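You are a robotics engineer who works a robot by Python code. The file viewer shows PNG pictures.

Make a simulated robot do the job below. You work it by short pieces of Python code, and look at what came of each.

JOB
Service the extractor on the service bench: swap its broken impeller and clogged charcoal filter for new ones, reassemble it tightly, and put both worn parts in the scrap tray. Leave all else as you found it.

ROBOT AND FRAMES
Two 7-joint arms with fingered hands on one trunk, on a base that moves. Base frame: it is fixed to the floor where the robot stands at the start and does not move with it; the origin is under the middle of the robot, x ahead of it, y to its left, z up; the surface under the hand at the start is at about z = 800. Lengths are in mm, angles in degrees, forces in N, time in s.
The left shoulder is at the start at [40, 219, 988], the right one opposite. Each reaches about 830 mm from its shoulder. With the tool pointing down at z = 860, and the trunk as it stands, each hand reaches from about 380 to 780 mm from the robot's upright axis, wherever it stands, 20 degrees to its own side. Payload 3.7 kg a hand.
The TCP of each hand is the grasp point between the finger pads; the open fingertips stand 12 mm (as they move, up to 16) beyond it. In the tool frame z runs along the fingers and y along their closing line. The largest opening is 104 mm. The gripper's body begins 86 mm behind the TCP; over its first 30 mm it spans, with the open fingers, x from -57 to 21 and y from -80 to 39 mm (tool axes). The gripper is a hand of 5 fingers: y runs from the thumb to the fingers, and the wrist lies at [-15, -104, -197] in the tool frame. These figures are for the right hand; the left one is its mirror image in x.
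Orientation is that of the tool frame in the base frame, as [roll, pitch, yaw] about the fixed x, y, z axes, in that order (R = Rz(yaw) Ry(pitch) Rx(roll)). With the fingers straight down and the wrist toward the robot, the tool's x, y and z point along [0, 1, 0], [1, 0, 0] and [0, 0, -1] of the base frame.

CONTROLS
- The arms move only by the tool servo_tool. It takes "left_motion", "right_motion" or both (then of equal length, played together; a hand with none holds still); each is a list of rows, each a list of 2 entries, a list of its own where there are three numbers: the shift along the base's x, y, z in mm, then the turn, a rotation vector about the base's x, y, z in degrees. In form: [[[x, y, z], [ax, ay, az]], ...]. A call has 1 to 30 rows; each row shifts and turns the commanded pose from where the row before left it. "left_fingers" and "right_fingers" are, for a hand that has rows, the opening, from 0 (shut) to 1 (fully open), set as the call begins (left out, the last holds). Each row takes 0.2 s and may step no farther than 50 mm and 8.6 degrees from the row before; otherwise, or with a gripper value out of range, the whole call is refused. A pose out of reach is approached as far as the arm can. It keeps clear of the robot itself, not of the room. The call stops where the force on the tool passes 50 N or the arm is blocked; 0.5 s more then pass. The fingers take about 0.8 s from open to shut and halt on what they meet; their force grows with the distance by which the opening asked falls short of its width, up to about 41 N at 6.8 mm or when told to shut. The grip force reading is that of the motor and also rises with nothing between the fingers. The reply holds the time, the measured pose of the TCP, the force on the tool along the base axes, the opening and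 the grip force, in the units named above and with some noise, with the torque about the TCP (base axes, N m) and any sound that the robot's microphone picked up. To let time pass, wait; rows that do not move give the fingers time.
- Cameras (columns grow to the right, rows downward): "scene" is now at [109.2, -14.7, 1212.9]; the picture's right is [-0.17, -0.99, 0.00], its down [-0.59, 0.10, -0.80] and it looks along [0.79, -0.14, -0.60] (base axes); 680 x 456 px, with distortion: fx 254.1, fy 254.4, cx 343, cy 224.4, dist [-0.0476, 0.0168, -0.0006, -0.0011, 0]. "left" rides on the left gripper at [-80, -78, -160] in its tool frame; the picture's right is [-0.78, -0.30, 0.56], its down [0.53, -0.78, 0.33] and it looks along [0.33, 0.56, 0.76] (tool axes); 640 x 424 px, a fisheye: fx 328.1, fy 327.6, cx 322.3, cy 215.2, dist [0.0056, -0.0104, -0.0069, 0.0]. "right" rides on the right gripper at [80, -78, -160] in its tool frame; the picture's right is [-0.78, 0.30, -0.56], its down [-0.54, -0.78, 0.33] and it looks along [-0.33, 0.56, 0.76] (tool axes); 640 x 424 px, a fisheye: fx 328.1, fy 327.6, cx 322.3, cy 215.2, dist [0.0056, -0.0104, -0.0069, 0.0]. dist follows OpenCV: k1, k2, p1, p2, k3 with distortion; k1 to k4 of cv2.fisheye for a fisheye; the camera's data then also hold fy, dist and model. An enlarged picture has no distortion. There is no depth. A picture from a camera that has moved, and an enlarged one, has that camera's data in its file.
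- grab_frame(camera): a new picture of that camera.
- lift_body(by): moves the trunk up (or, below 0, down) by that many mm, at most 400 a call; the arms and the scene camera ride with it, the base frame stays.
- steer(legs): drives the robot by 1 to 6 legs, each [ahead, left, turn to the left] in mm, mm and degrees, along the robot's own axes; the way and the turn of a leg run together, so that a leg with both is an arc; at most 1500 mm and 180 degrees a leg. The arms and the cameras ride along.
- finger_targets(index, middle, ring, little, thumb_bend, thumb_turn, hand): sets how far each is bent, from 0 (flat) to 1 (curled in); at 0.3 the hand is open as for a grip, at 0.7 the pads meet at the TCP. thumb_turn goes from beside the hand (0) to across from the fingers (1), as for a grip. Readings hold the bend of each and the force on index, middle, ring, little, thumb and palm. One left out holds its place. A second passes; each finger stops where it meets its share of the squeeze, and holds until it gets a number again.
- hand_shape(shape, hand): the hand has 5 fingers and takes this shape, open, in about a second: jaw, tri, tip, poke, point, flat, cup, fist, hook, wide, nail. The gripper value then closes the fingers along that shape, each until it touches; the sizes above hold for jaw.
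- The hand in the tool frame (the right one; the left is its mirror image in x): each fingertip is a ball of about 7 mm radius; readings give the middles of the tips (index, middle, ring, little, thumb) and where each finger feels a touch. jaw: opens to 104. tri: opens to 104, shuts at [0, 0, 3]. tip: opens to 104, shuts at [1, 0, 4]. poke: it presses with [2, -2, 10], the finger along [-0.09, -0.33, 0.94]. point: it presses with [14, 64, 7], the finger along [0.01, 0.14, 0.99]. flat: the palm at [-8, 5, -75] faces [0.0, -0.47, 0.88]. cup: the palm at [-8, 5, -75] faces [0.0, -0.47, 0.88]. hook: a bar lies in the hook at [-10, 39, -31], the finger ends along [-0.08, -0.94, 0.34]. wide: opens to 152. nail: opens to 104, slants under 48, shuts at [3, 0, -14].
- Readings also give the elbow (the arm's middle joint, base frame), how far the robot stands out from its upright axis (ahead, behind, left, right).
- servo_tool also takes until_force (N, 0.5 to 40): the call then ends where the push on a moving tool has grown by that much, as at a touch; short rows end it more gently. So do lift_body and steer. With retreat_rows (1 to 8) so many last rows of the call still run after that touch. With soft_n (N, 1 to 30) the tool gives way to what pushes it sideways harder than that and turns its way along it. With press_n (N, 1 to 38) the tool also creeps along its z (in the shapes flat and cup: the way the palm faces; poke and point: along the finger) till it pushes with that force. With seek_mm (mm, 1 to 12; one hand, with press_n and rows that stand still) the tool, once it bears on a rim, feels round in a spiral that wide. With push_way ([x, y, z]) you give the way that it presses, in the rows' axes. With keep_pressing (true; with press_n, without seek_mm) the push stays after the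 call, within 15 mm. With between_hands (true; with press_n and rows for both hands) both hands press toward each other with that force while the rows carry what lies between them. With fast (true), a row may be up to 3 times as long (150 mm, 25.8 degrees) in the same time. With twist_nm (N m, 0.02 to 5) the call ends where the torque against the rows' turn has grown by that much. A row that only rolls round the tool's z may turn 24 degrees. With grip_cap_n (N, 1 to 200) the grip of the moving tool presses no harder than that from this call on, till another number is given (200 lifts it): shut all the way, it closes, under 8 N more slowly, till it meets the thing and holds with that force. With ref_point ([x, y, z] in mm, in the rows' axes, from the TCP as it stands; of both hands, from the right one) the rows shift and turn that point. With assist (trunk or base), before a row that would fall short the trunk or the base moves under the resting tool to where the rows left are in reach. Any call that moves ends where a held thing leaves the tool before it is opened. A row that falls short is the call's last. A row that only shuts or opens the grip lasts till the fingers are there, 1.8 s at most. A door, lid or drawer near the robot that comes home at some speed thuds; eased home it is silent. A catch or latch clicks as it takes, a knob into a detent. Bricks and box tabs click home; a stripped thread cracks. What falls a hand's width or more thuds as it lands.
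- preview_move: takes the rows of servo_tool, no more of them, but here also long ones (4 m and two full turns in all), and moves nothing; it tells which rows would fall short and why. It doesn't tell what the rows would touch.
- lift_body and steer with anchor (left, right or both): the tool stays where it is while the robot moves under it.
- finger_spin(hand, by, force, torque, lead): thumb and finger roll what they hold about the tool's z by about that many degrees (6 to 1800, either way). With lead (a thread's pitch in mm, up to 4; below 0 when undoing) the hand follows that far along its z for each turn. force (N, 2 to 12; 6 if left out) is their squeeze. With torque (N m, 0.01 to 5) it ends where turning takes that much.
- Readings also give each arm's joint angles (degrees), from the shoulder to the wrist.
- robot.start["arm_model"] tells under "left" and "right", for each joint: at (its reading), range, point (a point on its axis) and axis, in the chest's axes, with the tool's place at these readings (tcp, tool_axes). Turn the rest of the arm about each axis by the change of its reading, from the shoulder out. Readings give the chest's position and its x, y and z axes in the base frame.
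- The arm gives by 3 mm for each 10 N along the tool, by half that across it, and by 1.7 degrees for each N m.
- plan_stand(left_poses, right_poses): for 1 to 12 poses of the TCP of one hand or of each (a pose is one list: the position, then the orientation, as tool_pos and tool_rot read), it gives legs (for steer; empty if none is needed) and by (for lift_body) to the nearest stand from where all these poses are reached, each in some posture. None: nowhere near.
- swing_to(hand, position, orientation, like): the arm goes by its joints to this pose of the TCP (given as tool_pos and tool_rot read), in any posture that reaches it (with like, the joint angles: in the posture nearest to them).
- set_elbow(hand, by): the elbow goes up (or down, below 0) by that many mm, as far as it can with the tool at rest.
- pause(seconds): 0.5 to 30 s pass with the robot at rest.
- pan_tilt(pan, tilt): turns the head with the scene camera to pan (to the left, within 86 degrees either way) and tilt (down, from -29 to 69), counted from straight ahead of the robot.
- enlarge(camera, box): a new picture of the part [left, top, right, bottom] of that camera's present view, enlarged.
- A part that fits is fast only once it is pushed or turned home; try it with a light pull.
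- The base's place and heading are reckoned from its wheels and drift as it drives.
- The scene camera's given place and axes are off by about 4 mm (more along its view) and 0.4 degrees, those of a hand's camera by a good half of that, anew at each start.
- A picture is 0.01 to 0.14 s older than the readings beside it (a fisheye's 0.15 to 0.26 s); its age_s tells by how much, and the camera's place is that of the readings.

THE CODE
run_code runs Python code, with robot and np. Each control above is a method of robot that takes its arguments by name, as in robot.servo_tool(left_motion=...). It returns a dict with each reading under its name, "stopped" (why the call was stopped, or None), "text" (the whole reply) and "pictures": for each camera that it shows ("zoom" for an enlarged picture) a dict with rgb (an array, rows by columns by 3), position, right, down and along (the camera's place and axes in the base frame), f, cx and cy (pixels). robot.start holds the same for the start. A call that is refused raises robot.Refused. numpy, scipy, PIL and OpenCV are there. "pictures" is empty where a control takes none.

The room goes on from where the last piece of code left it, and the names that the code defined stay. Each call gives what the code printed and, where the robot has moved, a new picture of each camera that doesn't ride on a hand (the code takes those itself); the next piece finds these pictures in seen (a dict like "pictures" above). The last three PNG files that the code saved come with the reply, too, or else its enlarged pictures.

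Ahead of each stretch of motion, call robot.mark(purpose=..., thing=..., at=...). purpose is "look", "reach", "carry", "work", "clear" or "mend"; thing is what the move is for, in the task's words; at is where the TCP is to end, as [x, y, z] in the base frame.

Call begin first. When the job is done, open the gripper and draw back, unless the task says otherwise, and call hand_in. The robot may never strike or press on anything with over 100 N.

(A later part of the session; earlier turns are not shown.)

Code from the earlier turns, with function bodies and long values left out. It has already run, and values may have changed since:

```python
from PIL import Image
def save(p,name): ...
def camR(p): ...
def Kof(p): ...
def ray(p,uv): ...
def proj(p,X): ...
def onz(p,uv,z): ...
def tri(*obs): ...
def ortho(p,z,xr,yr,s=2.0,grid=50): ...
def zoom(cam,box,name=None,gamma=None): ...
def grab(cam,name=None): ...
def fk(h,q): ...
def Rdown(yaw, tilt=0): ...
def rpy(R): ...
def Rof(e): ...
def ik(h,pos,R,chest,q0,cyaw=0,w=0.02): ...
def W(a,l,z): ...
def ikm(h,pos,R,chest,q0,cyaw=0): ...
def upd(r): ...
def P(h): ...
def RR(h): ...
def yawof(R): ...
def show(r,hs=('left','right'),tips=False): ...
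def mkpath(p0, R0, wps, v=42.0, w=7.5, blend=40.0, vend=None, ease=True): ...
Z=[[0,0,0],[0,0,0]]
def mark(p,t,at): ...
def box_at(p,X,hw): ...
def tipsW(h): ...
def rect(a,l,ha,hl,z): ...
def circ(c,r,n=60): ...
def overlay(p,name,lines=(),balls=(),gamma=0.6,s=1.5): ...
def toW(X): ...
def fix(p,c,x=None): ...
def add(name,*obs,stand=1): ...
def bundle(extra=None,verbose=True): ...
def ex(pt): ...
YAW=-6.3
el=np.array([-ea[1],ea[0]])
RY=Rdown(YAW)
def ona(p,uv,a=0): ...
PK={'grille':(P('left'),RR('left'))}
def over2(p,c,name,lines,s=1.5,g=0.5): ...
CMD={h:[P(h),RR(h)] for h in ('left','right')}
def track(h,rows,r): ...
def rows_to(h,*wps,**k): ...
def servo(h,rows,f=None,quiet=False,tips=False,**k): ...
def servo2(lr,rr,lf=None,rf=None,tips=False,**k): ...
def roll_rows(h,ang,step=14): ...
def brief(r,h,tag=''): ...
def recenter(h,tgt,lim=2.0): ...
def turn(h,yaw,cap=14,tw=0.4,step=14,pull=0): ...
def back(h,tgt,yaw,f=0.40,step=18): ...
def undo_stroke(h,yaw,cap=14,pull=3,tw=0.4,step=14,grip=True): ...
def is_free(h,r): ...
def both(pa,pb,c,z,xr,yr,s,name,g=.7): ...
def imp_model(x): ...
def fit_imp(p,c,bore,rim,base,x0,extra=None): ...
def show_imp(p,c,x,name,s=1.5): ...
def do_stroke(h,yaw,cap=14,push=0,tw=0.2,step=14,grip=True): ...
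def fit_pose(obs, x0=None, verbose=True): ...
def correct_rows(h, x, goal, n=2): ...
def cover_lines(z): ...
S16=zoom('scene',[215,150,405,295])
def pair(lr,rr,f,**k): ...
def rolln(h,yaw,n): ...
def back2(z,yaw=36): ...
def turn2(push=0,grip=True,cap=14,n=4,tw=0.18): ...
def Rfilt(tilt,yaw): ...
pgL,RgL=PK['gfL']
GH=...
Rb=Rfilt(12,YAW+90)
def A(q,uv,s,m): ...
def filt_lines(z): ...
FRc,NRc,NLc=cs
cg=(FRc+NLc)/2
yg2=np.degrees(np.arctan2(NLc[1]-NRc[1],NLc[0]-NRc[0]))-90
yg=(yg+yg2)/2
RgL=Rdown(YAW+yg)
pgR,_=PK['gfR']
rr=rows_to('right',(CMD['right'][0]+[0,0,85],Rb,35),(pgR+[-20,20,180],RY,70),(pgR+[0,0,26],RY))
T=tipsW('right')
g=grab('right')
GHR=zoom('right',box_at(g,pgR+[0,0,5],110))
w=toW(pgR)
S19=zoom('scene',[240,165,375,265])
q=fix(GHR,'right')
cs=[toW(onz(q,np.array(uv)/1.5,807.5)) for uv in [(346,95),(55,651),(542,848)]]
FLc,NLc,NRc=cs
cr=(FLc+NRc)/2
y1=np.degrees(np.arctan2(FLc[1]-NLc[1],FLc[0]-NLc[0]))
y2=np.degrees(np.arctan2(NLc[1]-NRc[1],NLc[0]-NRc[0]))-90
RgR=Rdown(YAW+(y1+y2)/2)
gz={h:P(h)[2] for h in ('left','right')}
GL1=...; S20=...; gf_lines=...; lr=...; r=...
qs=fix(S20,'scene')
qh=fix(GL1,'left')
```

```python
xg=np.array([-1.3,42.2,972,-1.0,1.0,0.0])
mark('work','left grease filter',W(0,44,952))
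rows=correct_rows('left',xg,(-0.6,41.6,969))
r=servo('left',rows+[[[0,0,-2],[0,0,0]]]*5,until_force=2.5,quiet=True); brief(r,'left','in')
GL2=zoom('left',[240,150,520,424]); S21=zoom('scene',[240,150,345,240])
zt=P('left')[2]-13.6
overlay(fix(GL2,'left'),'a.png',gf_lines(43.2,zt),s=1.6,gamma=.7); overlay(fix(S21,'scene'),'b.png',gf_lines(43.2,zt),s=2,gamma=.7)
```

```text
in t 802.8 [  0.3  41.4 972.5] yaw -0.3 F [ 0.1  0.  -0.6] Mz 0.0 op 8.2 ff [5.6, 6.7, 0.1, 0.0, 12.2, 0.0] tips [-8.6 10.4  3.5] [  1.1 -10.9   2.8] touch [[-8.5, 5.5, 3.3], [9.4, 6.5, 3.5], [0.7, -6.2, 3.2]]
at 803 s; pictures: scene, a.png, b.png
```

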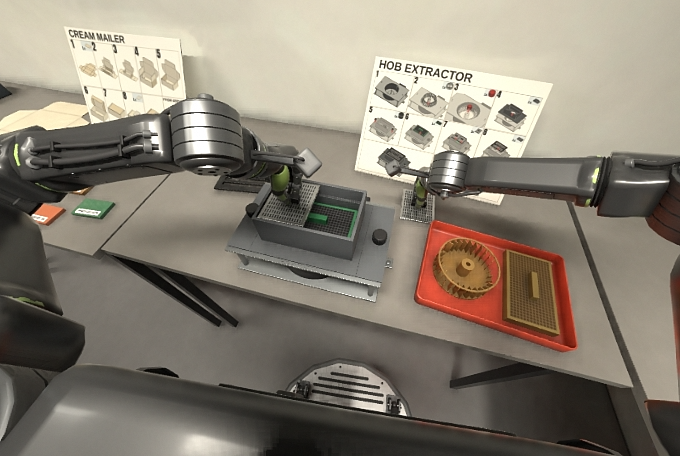

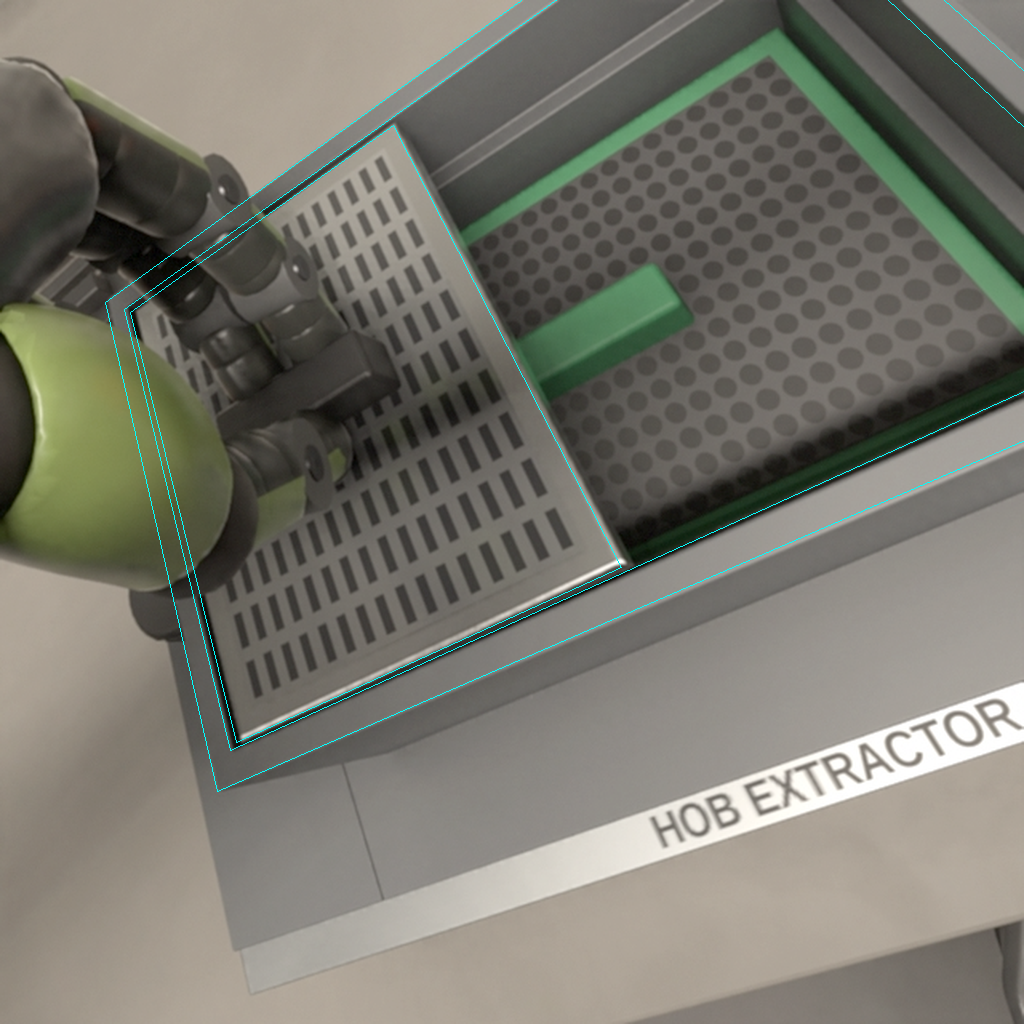

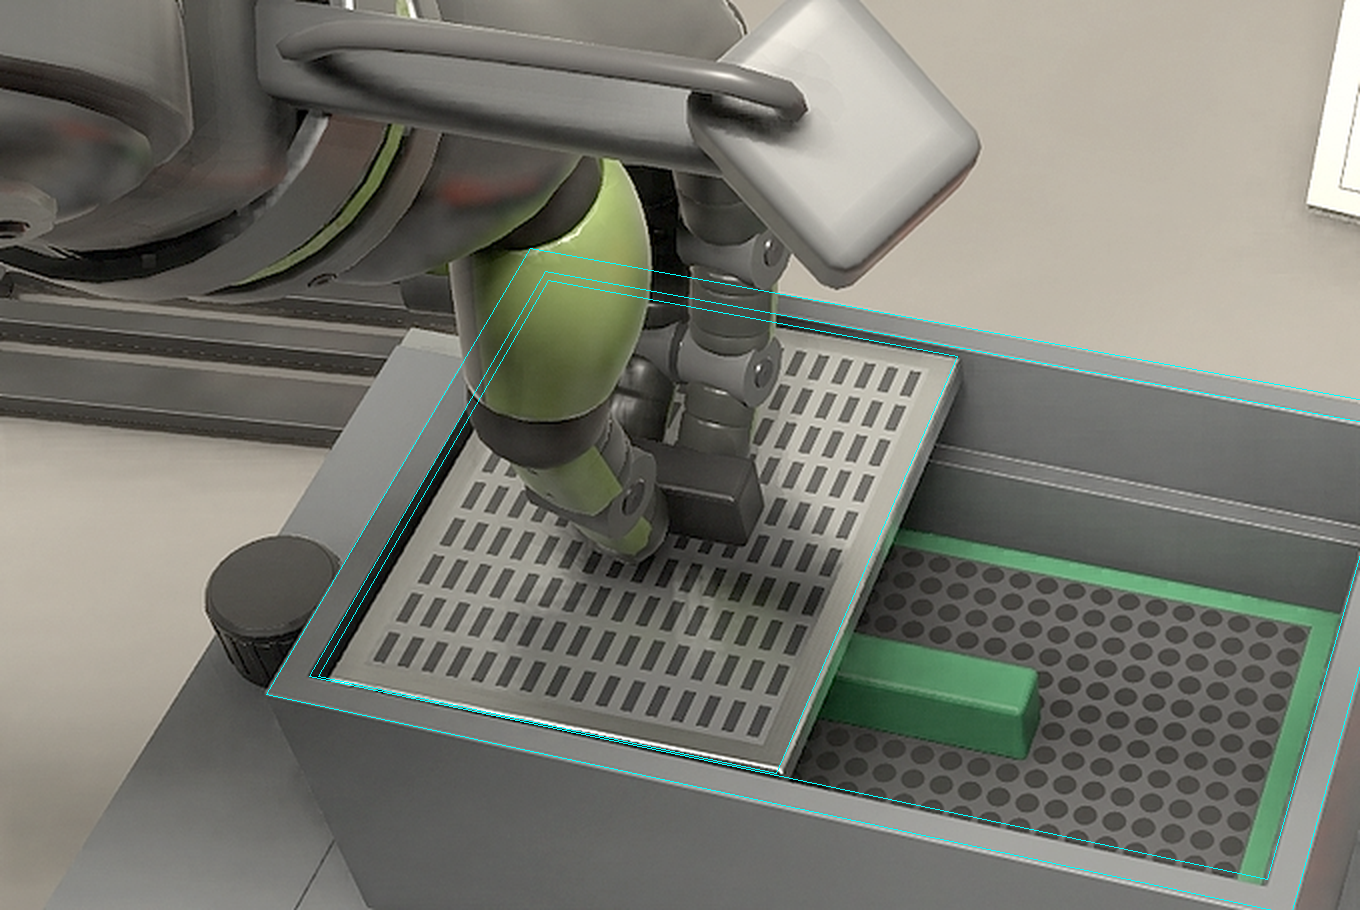

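```python
r=servo('left',[[(0.35*np.r_[el,0]+[0,0,-3.5]).tolist(),[0,0,0]]]*5+[[[0,0,-2],[0,0,0]]]*4,until_force=3,quiet=True); brief(r,'left','down')
r=servo('left',[[(1.0*np.r_[el,0]).tolist(),[0,0,0]]]*3,until_force=2.5,quiet=True); brief(r,'left','side')
if P('left')[2]<954:
    mark('clear','left grease filter',W(0,45,1000))
    r=servo('left',[Z,Z],f=0.22,quiet=True); brief(r,'left','open')
    pgr,_=PK['grille']
    mark('carry','right grease filter',W(-0.6,-46.5,952))
    lr=rows_to('left',(CMD['left'][0]+[0,0,60],RY,25),(W(150,230,1000),RY,60),(pgr+[0,0,26],RY))
    rr=[Z]*2+[[[0,0,3],[0,0,0]]]+mkpath(CMD['right'][0]+[0,0,3],CMD['right'][1],[(CMD['right'][0]+[-10,0,165],RY,80),(W(10,-80,1005),RY,25),(W(-0.6,-46.5,1000),RY,10),(W(-0.6,-46.5,986),RY)])
    r=servo2(lr,rr,lf=0.22); brief(r,'right')
    GR1=zoom('right',[120,150,400,424]); S22=zoom('scene',[280,165,385,255])
    zt=P('right')[2]-(gz['right']-807.5)
    overlay(fix(GR1,'right'),'a.png',gf_lines(-46.5,zt)+[rect(-0.6,43.5,53.5,44.3,938)],s=1.6,gamma=.7); overlay(fix(S22,'scene'),'b.png',gf_lines(-46.5,zt)+[rect(-0.6,43.5,53.5,44.3,938)],s=2,gamma=.7)
```

```text
down t 805.1 [ -0.5  44.4 950.3] yaw -0.3 F [-0.1 -1.6  1.2] Mz 0.02 op 8.2 ff [5.5, 7.0, 0.0, 0.1, 12.7, 0.1] tips [-8.6 10.4  3.5] [  1.1 -10.9   2.8] touch [[-9.0, 6.0, 2.5], [9.7, 5.6, 2.9], [1.6, -5.9, 3.5]] stopped in row 9 (left hand): the force on the tool changed by as much as was asked; the commanded pose now lies on the row's line, as far along as the tool got 
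side t 806.4 [ -0.7  44.6 950.5] yaw -0.3 F [-0.6 -2.1 -0.5] Mz -0.01 op 8.2 ff [5.4, 7.2, 0.0, 0.1, 12.5, 0.0] tips [-8.6 10.4  3.5] [ -0.3 -11.    3.1] touch [[-9.2, 6.3, 2.6], [9.0, 5.8, 3.9], [-0.2, -5.7, 2.6]] stopped in row 3 (left hand): the force on the tool changed by as much as was asked; the commanded pose now lies on the row's line, as far along as the tool got 
open t 807.9 [ -0.2  45.1 951.6] yaw -0.3 F [-0.  -0.6 -0.2] Mz 0.03 op 24.4 ff [0.0, 0.0, 0.0, 0.0, 0.0, 0.1] tips [-8.4 17.8  2.7] [ -0.3 -20.3   2.7] touch []  
t 811.3 stopped: None
  left [704.6 404.6 851.7] [-179.9   -0.2   83.7] F [-0.3 -0.6  0.1] M [0.02, -0.01, 0.01] open 24.4 grip 0.1 [0.0, 0.0, 0.0, 0.0, 0.1, 0.0] q [ 73.  54. -78.  77.  69. -51.  20.]
  right [489.6 123.6 987.7] [179.8   0.   83.9] F [ 0.1  0.  -0.3] M [0.01, 0.01, -0.01] open 6.2 grip 14.2 [6.4, 7.1, 0.0, 0.0, 13.4, 0.1] q [ 114.    3. -100.  110. -105.   88.  -67.]
  + right_touch [[7.9, 5.9, 3.8], [-9.5, 6.2, 4.2], None, None, [-0.8, -5.7, 3.8]]
  + left joints allow a turn about the tool's z of [60.0, -120.0]
  + right joints allow a turn about the tool's z of [320.0, -80.0]
 t 811.3 [ -1.3 -46.4 987.7] yaw 0.2 F [ 0.1  0.  -0.3] Mz -0.01 op 6.2 ff [6.4, 7.1, 0.0, 0.0, 13.4, 0.1] tips [ 8.4 10.1  4.3] [ -0.8 -10.3   2.4] touch [[7.9, 5.9, 3.8], [-9.5, 6.2, 4.2], [-0.8, -5.7, 3.8]]
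at 811 s; pictures: scene, a.png, b.png
```

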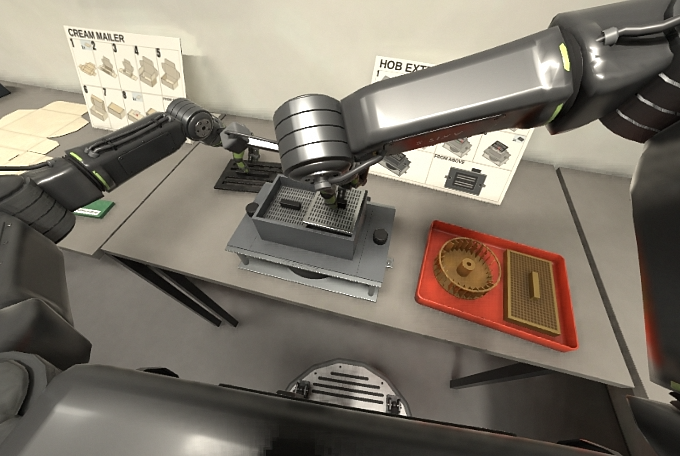

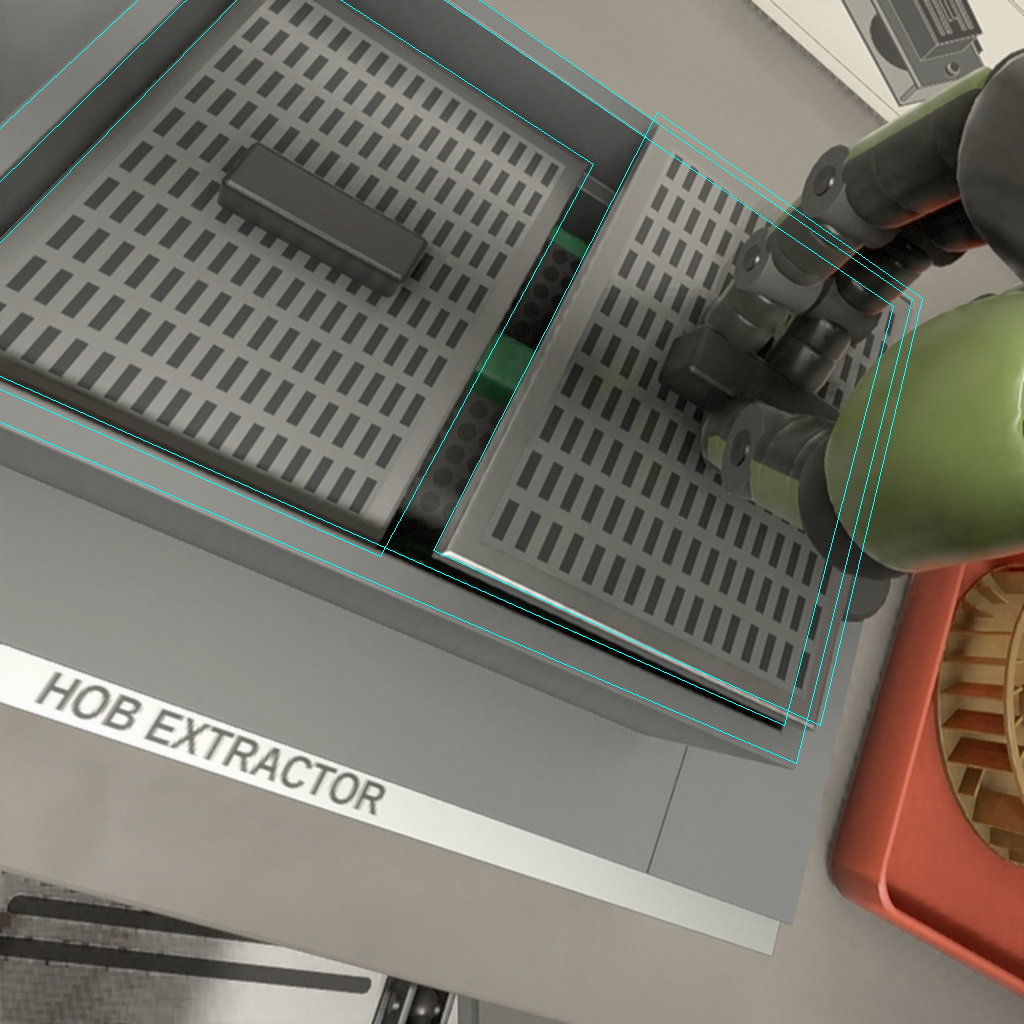

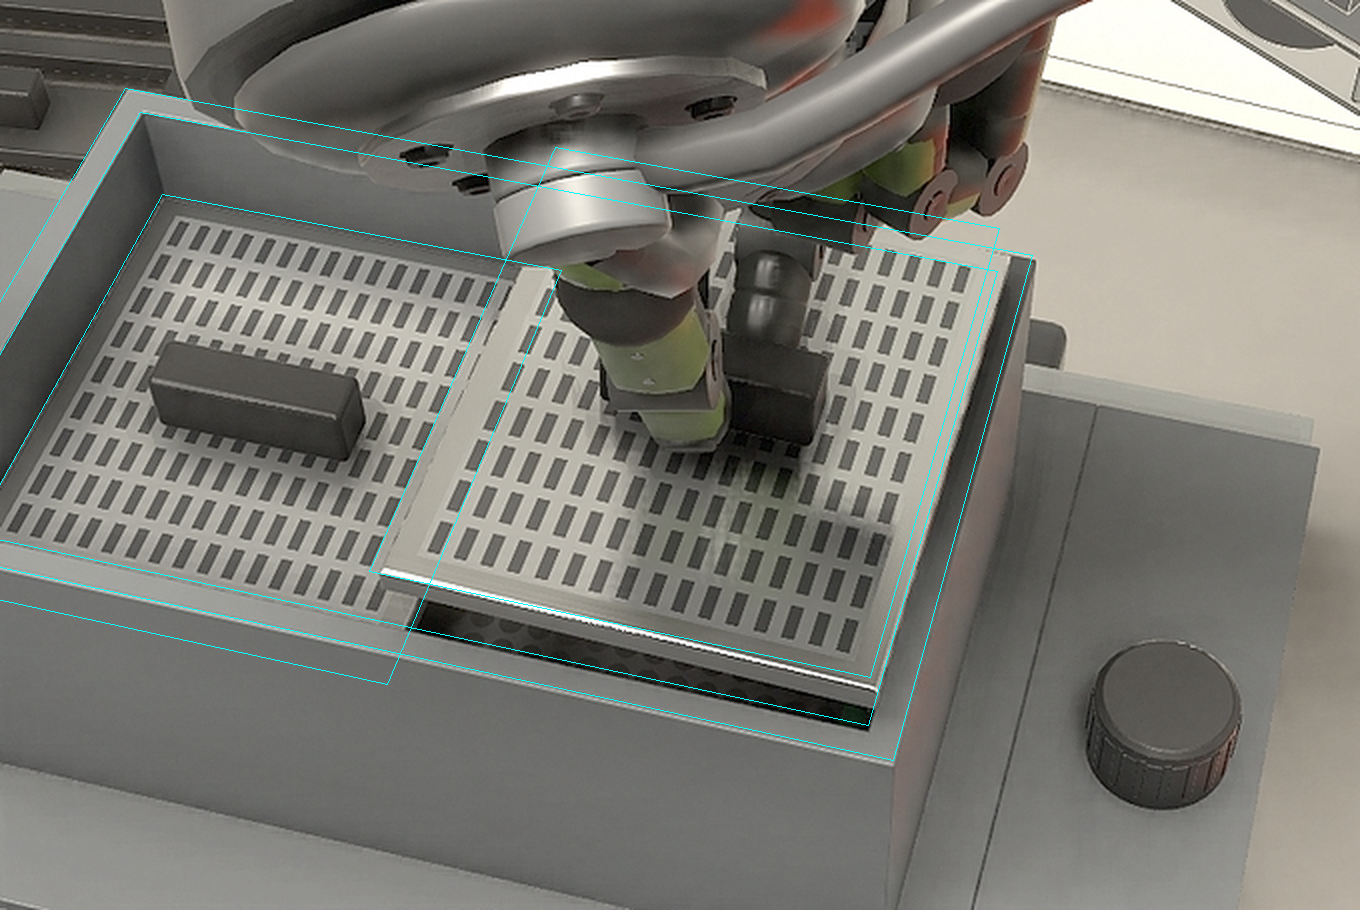

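```python
qs=fix(S22,'scene'); qh=fix(GR1,'right'); ha,hl=53.3,44.1
of=[A(qs,(381,572),2,(-ha,hl,0)),A(qs,(878,687),2,(-ha,-hl,0)),A(qs,(875,708),2,(-ha,-hl,-6)),A(qs,(388,590),2,(-ha,hl,-6)),
    A(qh,(658,119),1.6,(ha,hl,0)),A(qh,(438,555),1.6,(-ha,hl,0)),A(qh,(815,729),1.6,(-ha,-hl,0))]
xg,_=fit_pose(of,np.array([0,-46,971.,0,0,0]))
print([toW(onz(qs,np.array(uv)/2,960)) for uv in [(893,763),(869,727),(1036,260)]], toW(onz(qh,np.array((795,768))/1.6,960)))
mark('work','right grease filter',W(0,-46,952))
xg[3:]*=0.8
rows=correct_rows('right',xg,(-0.8,-44.5,969))
r=servo('right',rows+[[[0,0,-2],[0,0,0]]]*6,until_force=2.5,quiet=True); brief(r,'right','in')
GR2=zoom('right',[120,150,400,424]); S23=zoom('scene',[280,165,385,255])
zt=P('right')[2]-(gz['right']-807.5)
overlay(fix(GR2,'right'),'a.png',gf_lines(-46.3,zt),s=1.6,gamma=.7); overlay(fix(S23,'scene'),'b.png',gf_lines(-46.3,zt),s=2,gamma=.7)
```

```text
pose [-0.79, -48.07, 970.75, 1.74, 0.85, -0.07] res [-0.5, 0.2, -0.2, 0.2, -0.0, 0.0, -1.1, 0.7, 0.5, 0.4, 0.9, -0.2, 0.4, -0.7]
[array([-61.6, -96.9, 960. ]), array([-55.5, -91.3, 960. ]), array([ 58.9, -97.9, 960. ])] [-61.9 -96.7 960. ]
in t 813.4 [ -1.7 -43.8 971.8] yaw 0.0 F [-0.4  0.8 -1.2] Mz -0.02 op 5.6 ff [5.9, 7.5, 0.1, 0.1, 13.3, 0.1] tips [ 8.4 10.1  4.3] [ -0.6 -11.1   2.5] touch [[7.8, 5.9, 3.6], [-7.7, 6.3, 4.1], [-0.5, -5.4, 3.1]]
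at 813 s; pictures: scene, a.png, b.png
```

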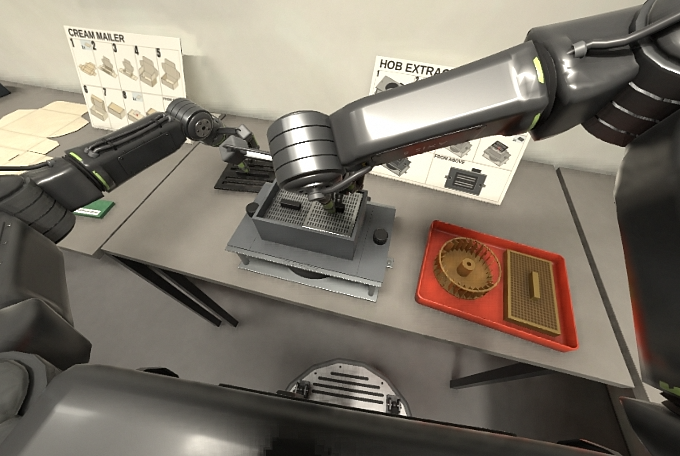

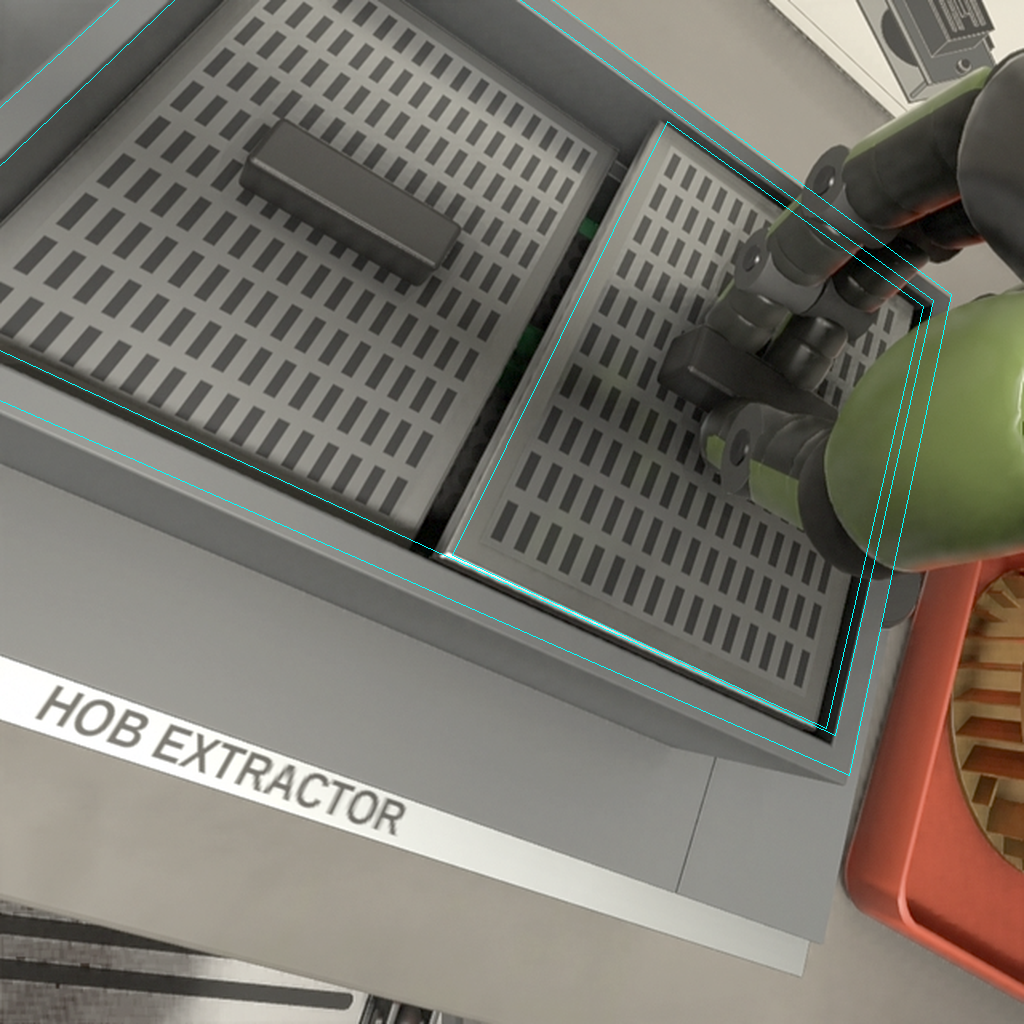

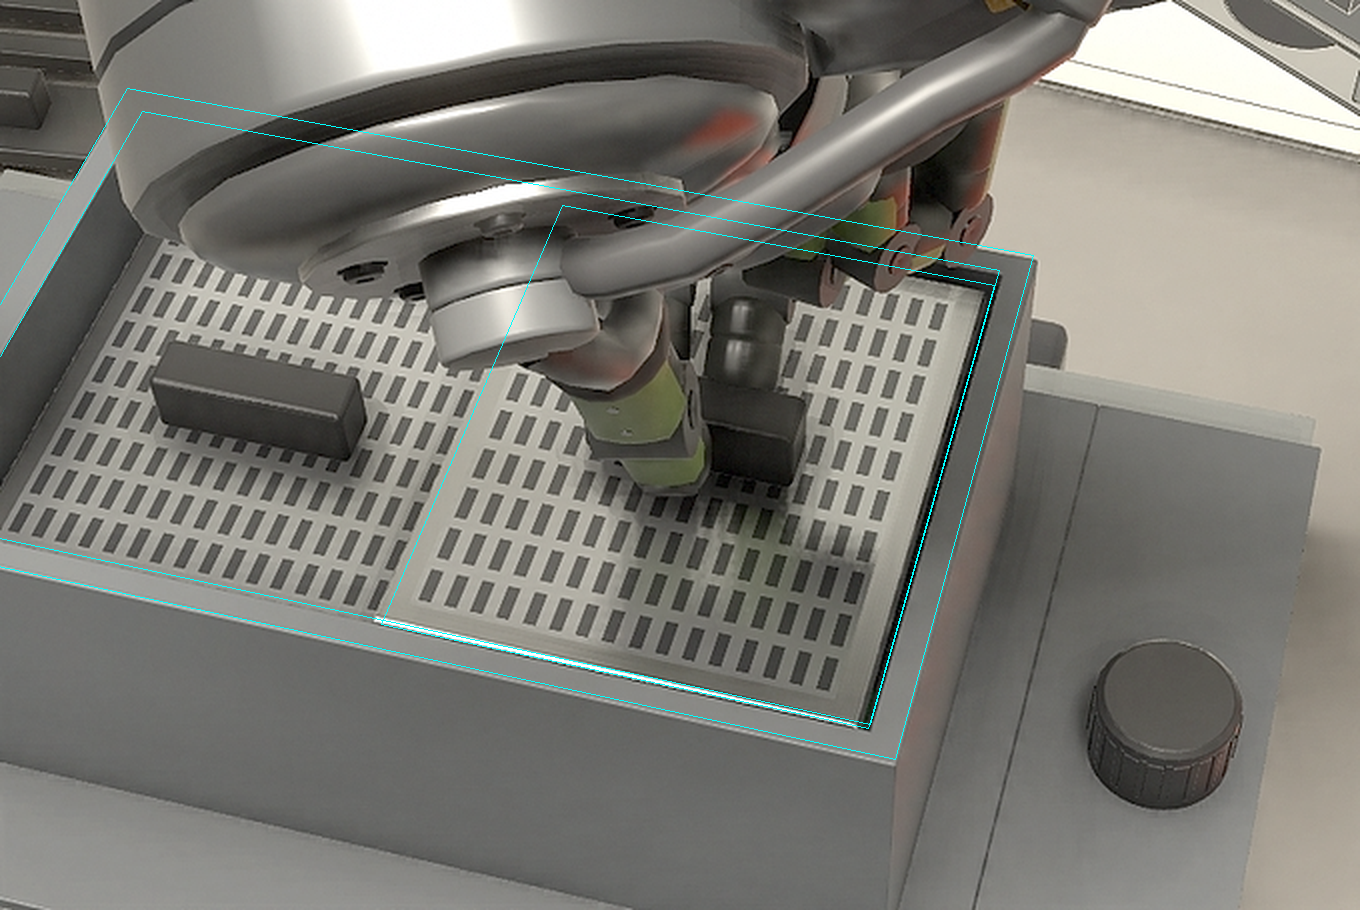

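```python
r=servo('right',[[(-0.75*np.r_[el,0]+[0,0,-3]).tolist(),[0,0,0]]]*3+[[[0,0,-2.5],[0,0,0]]]*7,until_force=3,quiet=True); brief(r,'right','down')
GR3=zoom('right',[120,150,400,424])
overlay(fix(GR3,'right'),'a.png',gf_lines(-46.3,938),s=1.6,gamma=.7)
T=tipsW('left'); g=grab('left'); GG=zoom('left',[200,90,520,424]); w=toW(pgr)
overlay(fix(GG,'left'),'b.png',[rect(w[0],w[1],5,50,827.5),rect(w[0],w[1],62,98,813.5)],[(T[i],7) for i in (0,1,4)],s=1.6,gamma=.5)
```

```text
down t 815.8 [ -0.6 -44.2 953.1] yaw 0.0 F [0.9 0.6 0.2] Mz 0.02 op 5.2 ff [6.2, 7.9, 0.0, 0.1, 13.9, 0.0] tips [9.2 9.8 4.8] [ -0.6 -11.1   2.5] touch [[8.6, 6.0, 4.0], [-7.7, 6.1, 3.9], [0.5, -5.9, 2.9]] stopped in row 9 (right hand): the force on the tool changed by as much as was asked; the commanded pose now lies on the row's line, as far along as the tool got
at 816 s; pictures: scene, a.png, b.png
```

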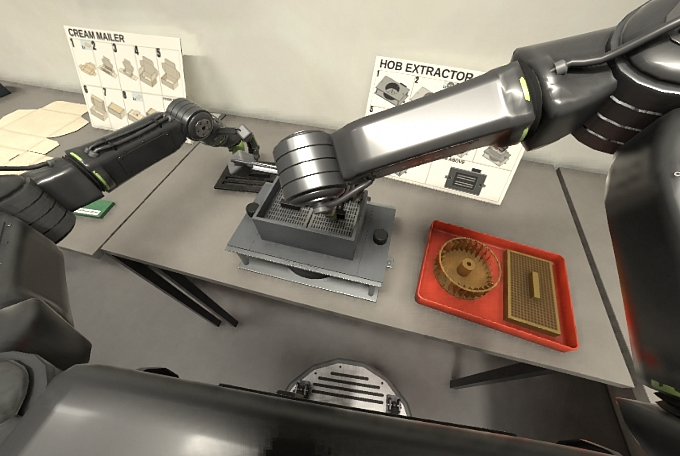

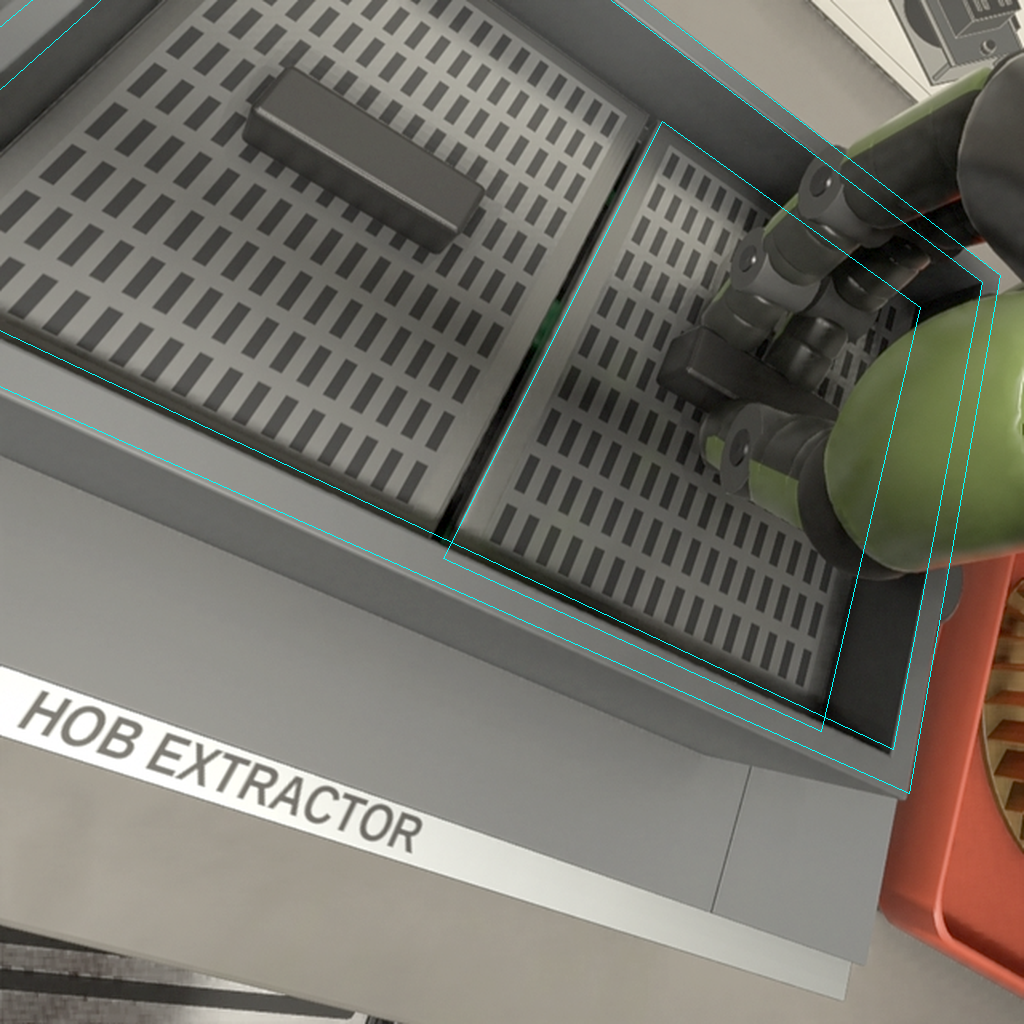

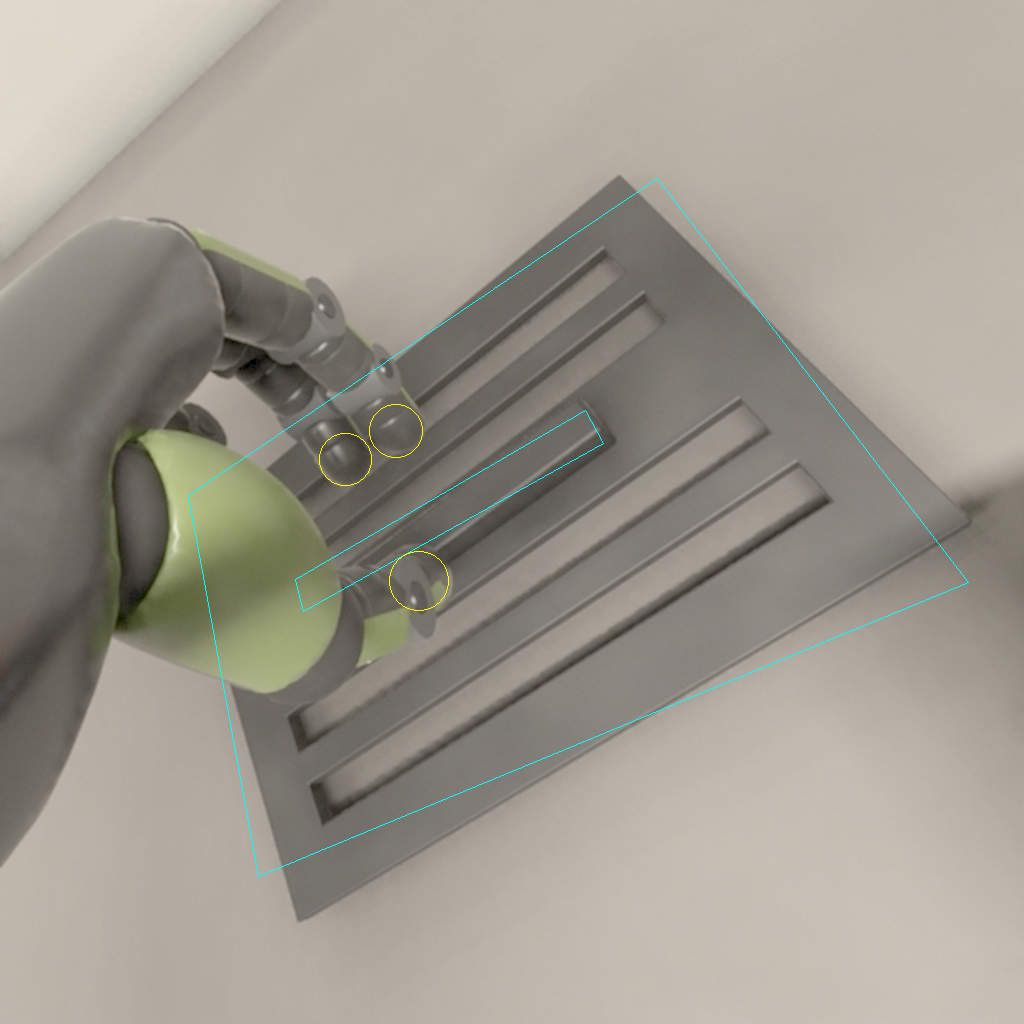

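```python
qh=fix(GG,'left'); qs=fix(S16,'scene'); ha,hl=62,98
of=[A(qh,(619,175),1.6,(ha,-hl,0)),A(qh,(971,522),1.6,(-ha,-hl,0)),A(qh,(299,921),1.6,(-ha,hl,0)),A(qs,(148,46),1.6,(ha,hl,0)),A(qs,(453,72),1.6,(ha,-hl,0)),A(qs,(62,190),1.6,(-ha,hl,0))]
xr,_=fit_pose(of,np.array([182,257,812.,0,0,7]))
mark('clear','right grease filter',[540,-230,1080])
r=servo('right',[Z,Z],f=0.22,quiet=True); brief(r,'right','open')
rr=rows_to('right',(CMD['right'][0]+[0,0,70],RY,35),([540,-230,1080],RY))
Rgr=Rdown(YAW+xr[5])
mark('reach','extractor grille',W(xr[0],xr[1],xr[2]+14))
lr=[Z]*4+rows_to('left',(W(xr[0],xr[1],xr[2]+24),Rgr),v=8)
r=servo2(lr,rr,lf=0.2,tips=True)
T=tipsW('left'); GG2=zoom('left',[240,180,440,380])
def rrect(x,ha,hl,z):
    c,s=np.cos(np.radians(x[5])),np.sin(np.radians(x[5])); return np.array([W(x[0]+c*i*ha-s*j*hl,x[1]+s*i*ha+c*j*hl,z) for i,j in ((-1,-1),(-1,1),(1,1),(1,-1),(-1,-1))])
overlay(fix(GG2,'left'),'b.png',[rrect(xr,5.5,50,xr[2]+14),rrect(xr,5.5,50,xr[2])],[(T[i],7) for i in (0,1,4)],s=1.5,gamma=.5)
S24=zoom('scene',[240,165,375,265]); overlay(fix(S24,'scene'),'a.png',[rect(-0.6,-46.3,5,20,952.3),rect(-0.6,43.5,5,20,952.3),rect(-0.4,-1.3,60.5,95.5,960)],s=2,gamma=.7)
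```

```text
pose [179.76, 255.21, 810.8, -0.54, -0.22, 6.78] res [1.0, 0.1, 0.1, -0.3, 0.8, -0.9, -0.9, 0.4, -0.6, -0.3, -0.7, -0.6]
open t 817.2 [ -0.8 -44.3 953. ] yaw 0.0 F [ 0.1 -0.   0.3] Mz -0.04 op 25.1 ff [0.0, 0.0, 0.0, 0.1, 0.0, 0.0] tips [ 9.  18.4  4.3] [ -0.1 -20.4   2.9] touch []  
t 820.9 stopped: None
  left [702.7 403.7 836.9] [-179.9    0.1   90.3] F [0.4 0.2 0.4] M [0.01, 0.01, -0.02] open 20.6 grip 0.0 [0.0, 0.0, 0.0, 0.0, 0.0, 0.2] q [ 72.  54. -79.  78.  62. -51.  31.]
   tips [[-7.8, 16.7, 3.6], [9.0, 17.0, 4.3], [25.0, -6.0, -56.5], [36.7, -8.0, -61.9], [0.3, -20.0, 3.6]]
  right [ 540.1 -229.8 1079.9] [-179.9   -0.1   83.8] F [-0.8  0.  -0.7] M [0.01, 0.02, -0.03] open 25.1 grip 0.1 [0.0, 0.1, 0.1, 0.1, 0.0, 0.0] q [ 121.   67.  -96.  118.  -99.   84. -123.]
   tips [[9.0, 18.4, 4.3], [-8.0, 19.2, 3.7], [-24.8, -7.2, -55.2], [-35.6, -9.0, -62.7], [-0.1, -20.4, 2.9]]
  + left joints allow a turn about the tool's z of [70.0, -110.0]
  + right joints allow a turn about the tool's z of [150.0, -30.0]
at 821 s; pictures: scene, b.png, a.png
```

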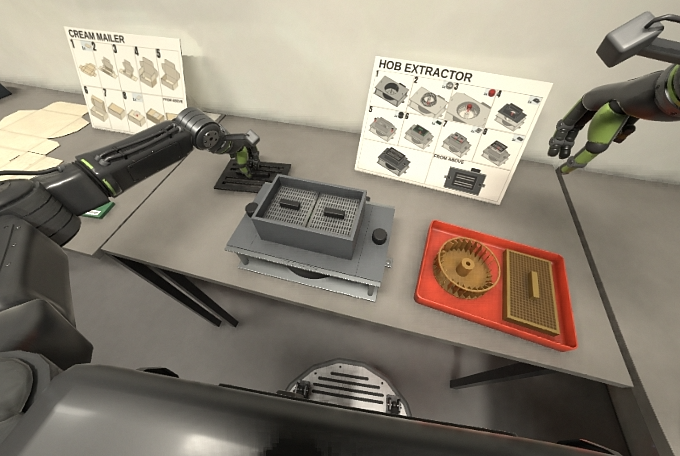

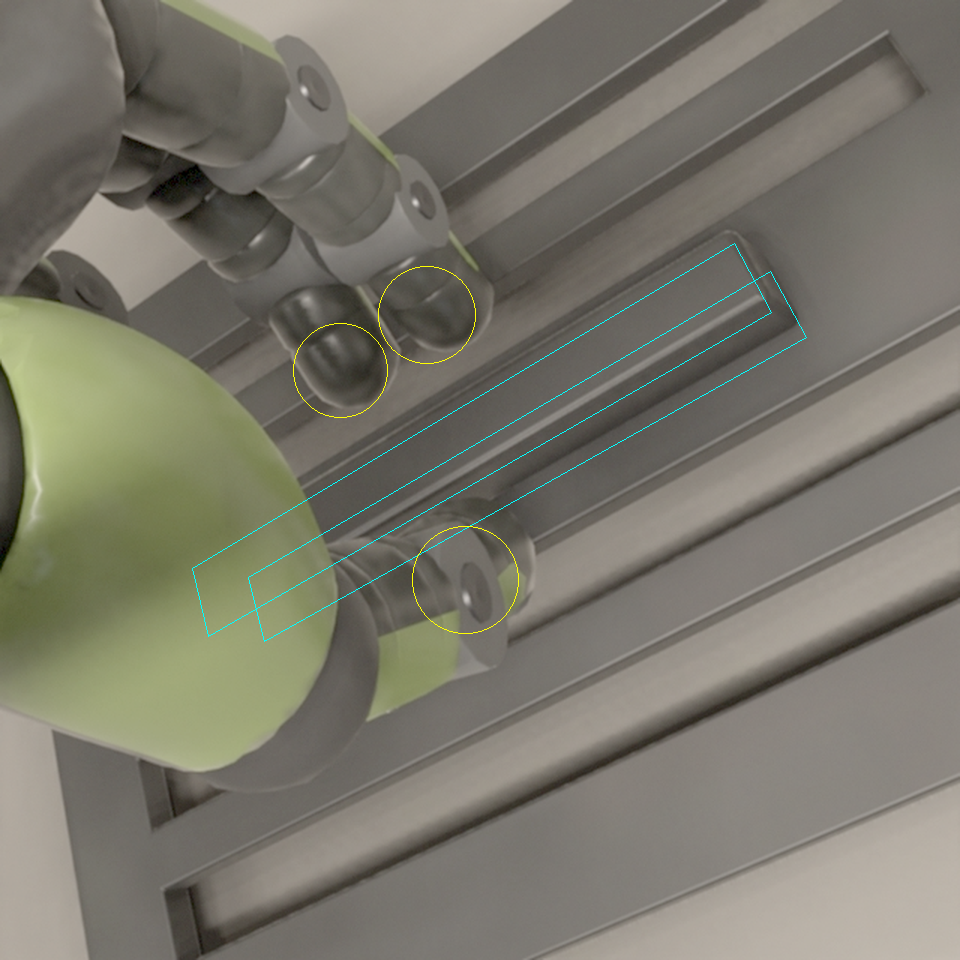

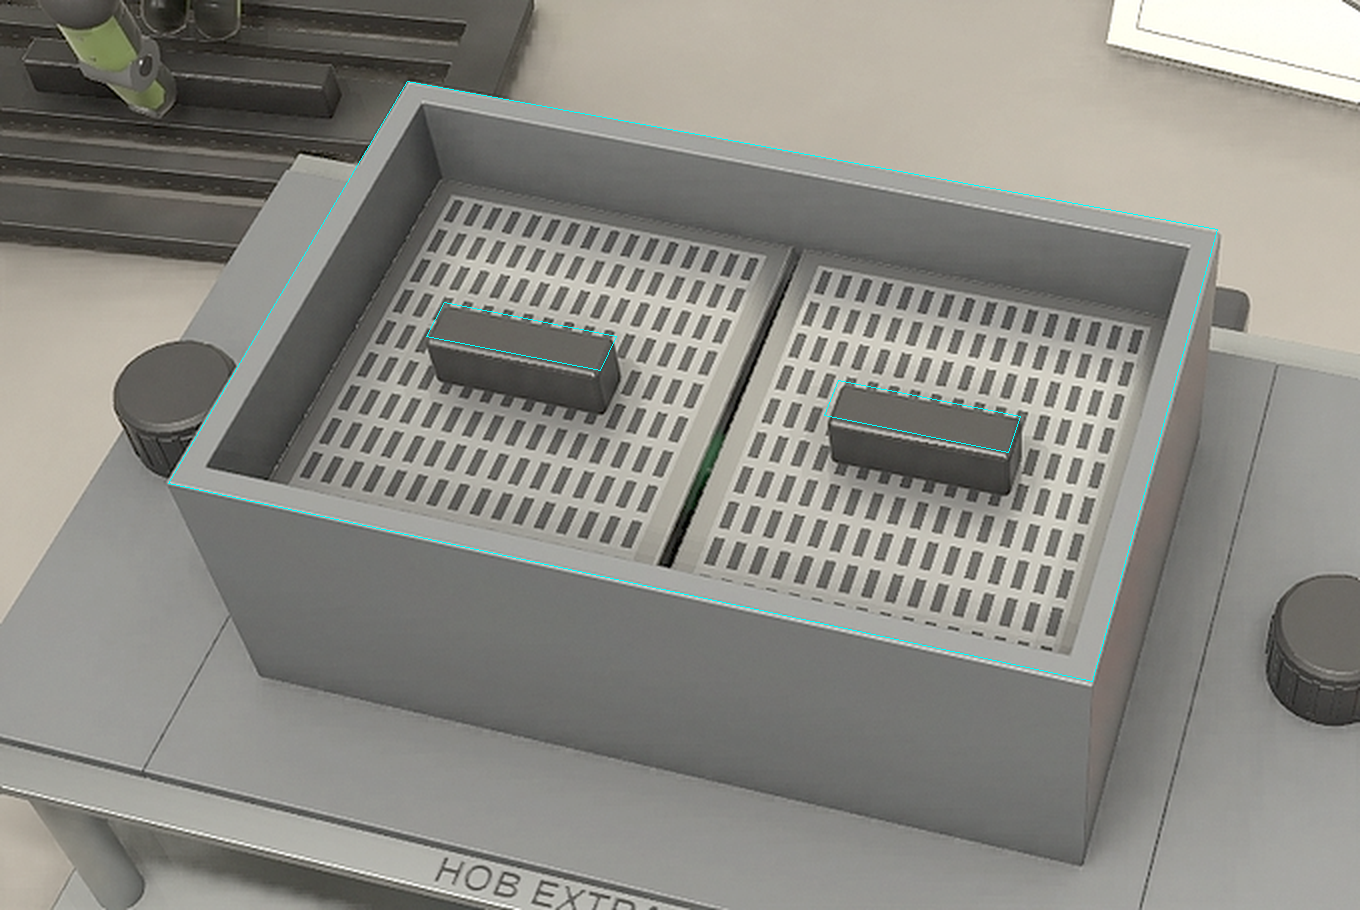

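```python
r=servo('left',rows_to('left',(W(xr[0]+1,xr[1],825),Rgr),v=6),quiet=True); brief(r,'left','down')
mark('work','extractor grille',P('left'))
r=servo('left',[Z,Z,Z],f=0,grip_cap_n=18,tips=True); gzg=P('left')[2]
GG3=zoom('left',[200,90,520,424])
if r['left_opening']>3:
    mark('carry','extractor grille',W(-0.6,-1.4,979))
    r=servo('left',[[[0,0,d],[0,0,0]] for d in (2,4,7,10)],tips=True)
    GG4=zoom('left',[200,90,520,424])
    Image.fromarray((255*((GG3['rgb']*.5+GG4['rgb']*.5)/255)**.6).astype(np.uint8)).resize((960,960),Image.LANCZOS).save('c.png')
    if r['left_opening']>3 and r['left_contact_force'][2]<-1.8:
        lr=rows_to('left',(CMD['left'][0]+[0,0,165],Rgr,75),(W(10,30,1020),RY,20),(W(-0.6,-1.4,1015),RY,8),(W(-0.6,-1.4,999),RY))
        r=servo('left',lr,tips=True); print(toW(P('left')))
        GG5=zoom('left',[200,90,560,424]); S25=zoom('scene',[235,150,385,265])
        zt=P('left')[2]-(gzg-811.3)
        def gr_lines(z): return [rect(-0.6,-1.5,62,98,z),rect(-0.4,-1.3,60.5,95.5,960)]
        overlay(fix(GG5,'left'),'a.png',gr_lines(zt),s=1.6,gamma=.5); overlay(fix(S25,'scene'),'b.png',gr_lines(zt),s=2,gamma=.6)
```

```text
down t 821.9 [181.2 253.8 824.9] yaw 6.6 F [ 0.9 -0.5 -0.3] Mz -0.04 op 20.6 ff [0.0, 0.0, 0.1, 0.0, 0.0, 0.1] tips [-7.8 16.7  3.6] [  0.3 -20.    3.6] touch []  
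t 823.7 stopped: None
  left [704.  402.3 824.6] [-179.9    0.    90.4] F [ 0.4  0.1 -0.9] M [-0.01, 0.0, 0.05] open 7.8 grip 17.7 [8.5, 7.3, 0.1, 0.0, 15.4, 0.0] q [ 70.  53. -79.  77.  61. -50.  31.]
   tips [[-8.9, 9.3, 3.7], [7.8, 10.5, 3.7], [25.1, -6.9, -62.5], [36.2, -6.6, -68.3], [-0.2, -12.4, 1.6]]
  + left_mean force [0.5, -0.01, 0.03]
  + left_touch [[-8.8, 4.7, 4.3], [8.8, 5.2, 4.0], None, None, [-0.1, -7.1, 2.1]]
  + right_mean force [0.09, 0.18, -0.14]
  + left joints allow a turn about the tool's z of [70.0, -110.0]
t 824.9 stopped: None
  left [704.3 403.8 847.6] [179.9  -0.1  90.5] F [ 1.2 -0.3 -3.2] M [-0.02, -0.02, -0.01] open 7.6 grip 18.2 [8.0, 7.1, 0.0, 0.0, 15.1, 0.0] q [ 72.  54. -78.  79.  62. -53.  31.]
   tips [[-9.1, 9.7, 3.7], [7.8, 10.5, 3.7], [24.6, -5.6, -64.5], [36.9, -5.5, -71.1], [-0.2, -12.4, 1.6]]
  + left_touch [[-8.9, 5.1, 3.8], [7.9, 5.3, 3.5], None, None, [0.6, -6.2, 2.5]]
  + left joints allow a turn about the tool's z of [70.0, -110.0]
t 828.6 stopped: None
  left [496.9 167.6 998.2] [179.8  -0.4  84. ] F [ 0.4  0.  -3. ] M [0.01, 0.0, 0.01] open 7.5 grip 18.4 [8.0, 7.1, 0.1, 0.1, 15.0, 0.0] q [ 91.  44. -75. 132.  64. -95.  78.]
   tips [[-9.1, 9.7, 3.7], [7.8, 10.5, 3.7], [24.6, -5.6, -64.5], [36.9, -5.5, -71.1], [-0.2, -12.4, 1.6]]
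  + left_touch [[-9.3, 5.4, 3.9], [7.7, 4.1, 3.8], None, None, [0.0, -7.4, 2.5]]
  + left joints allow a turn about the tool's z of [230.0, -130.0]
[  1.2  -1.9 998.2]
at 829 s; pictures: scene, c.png, a.png, b.png
```

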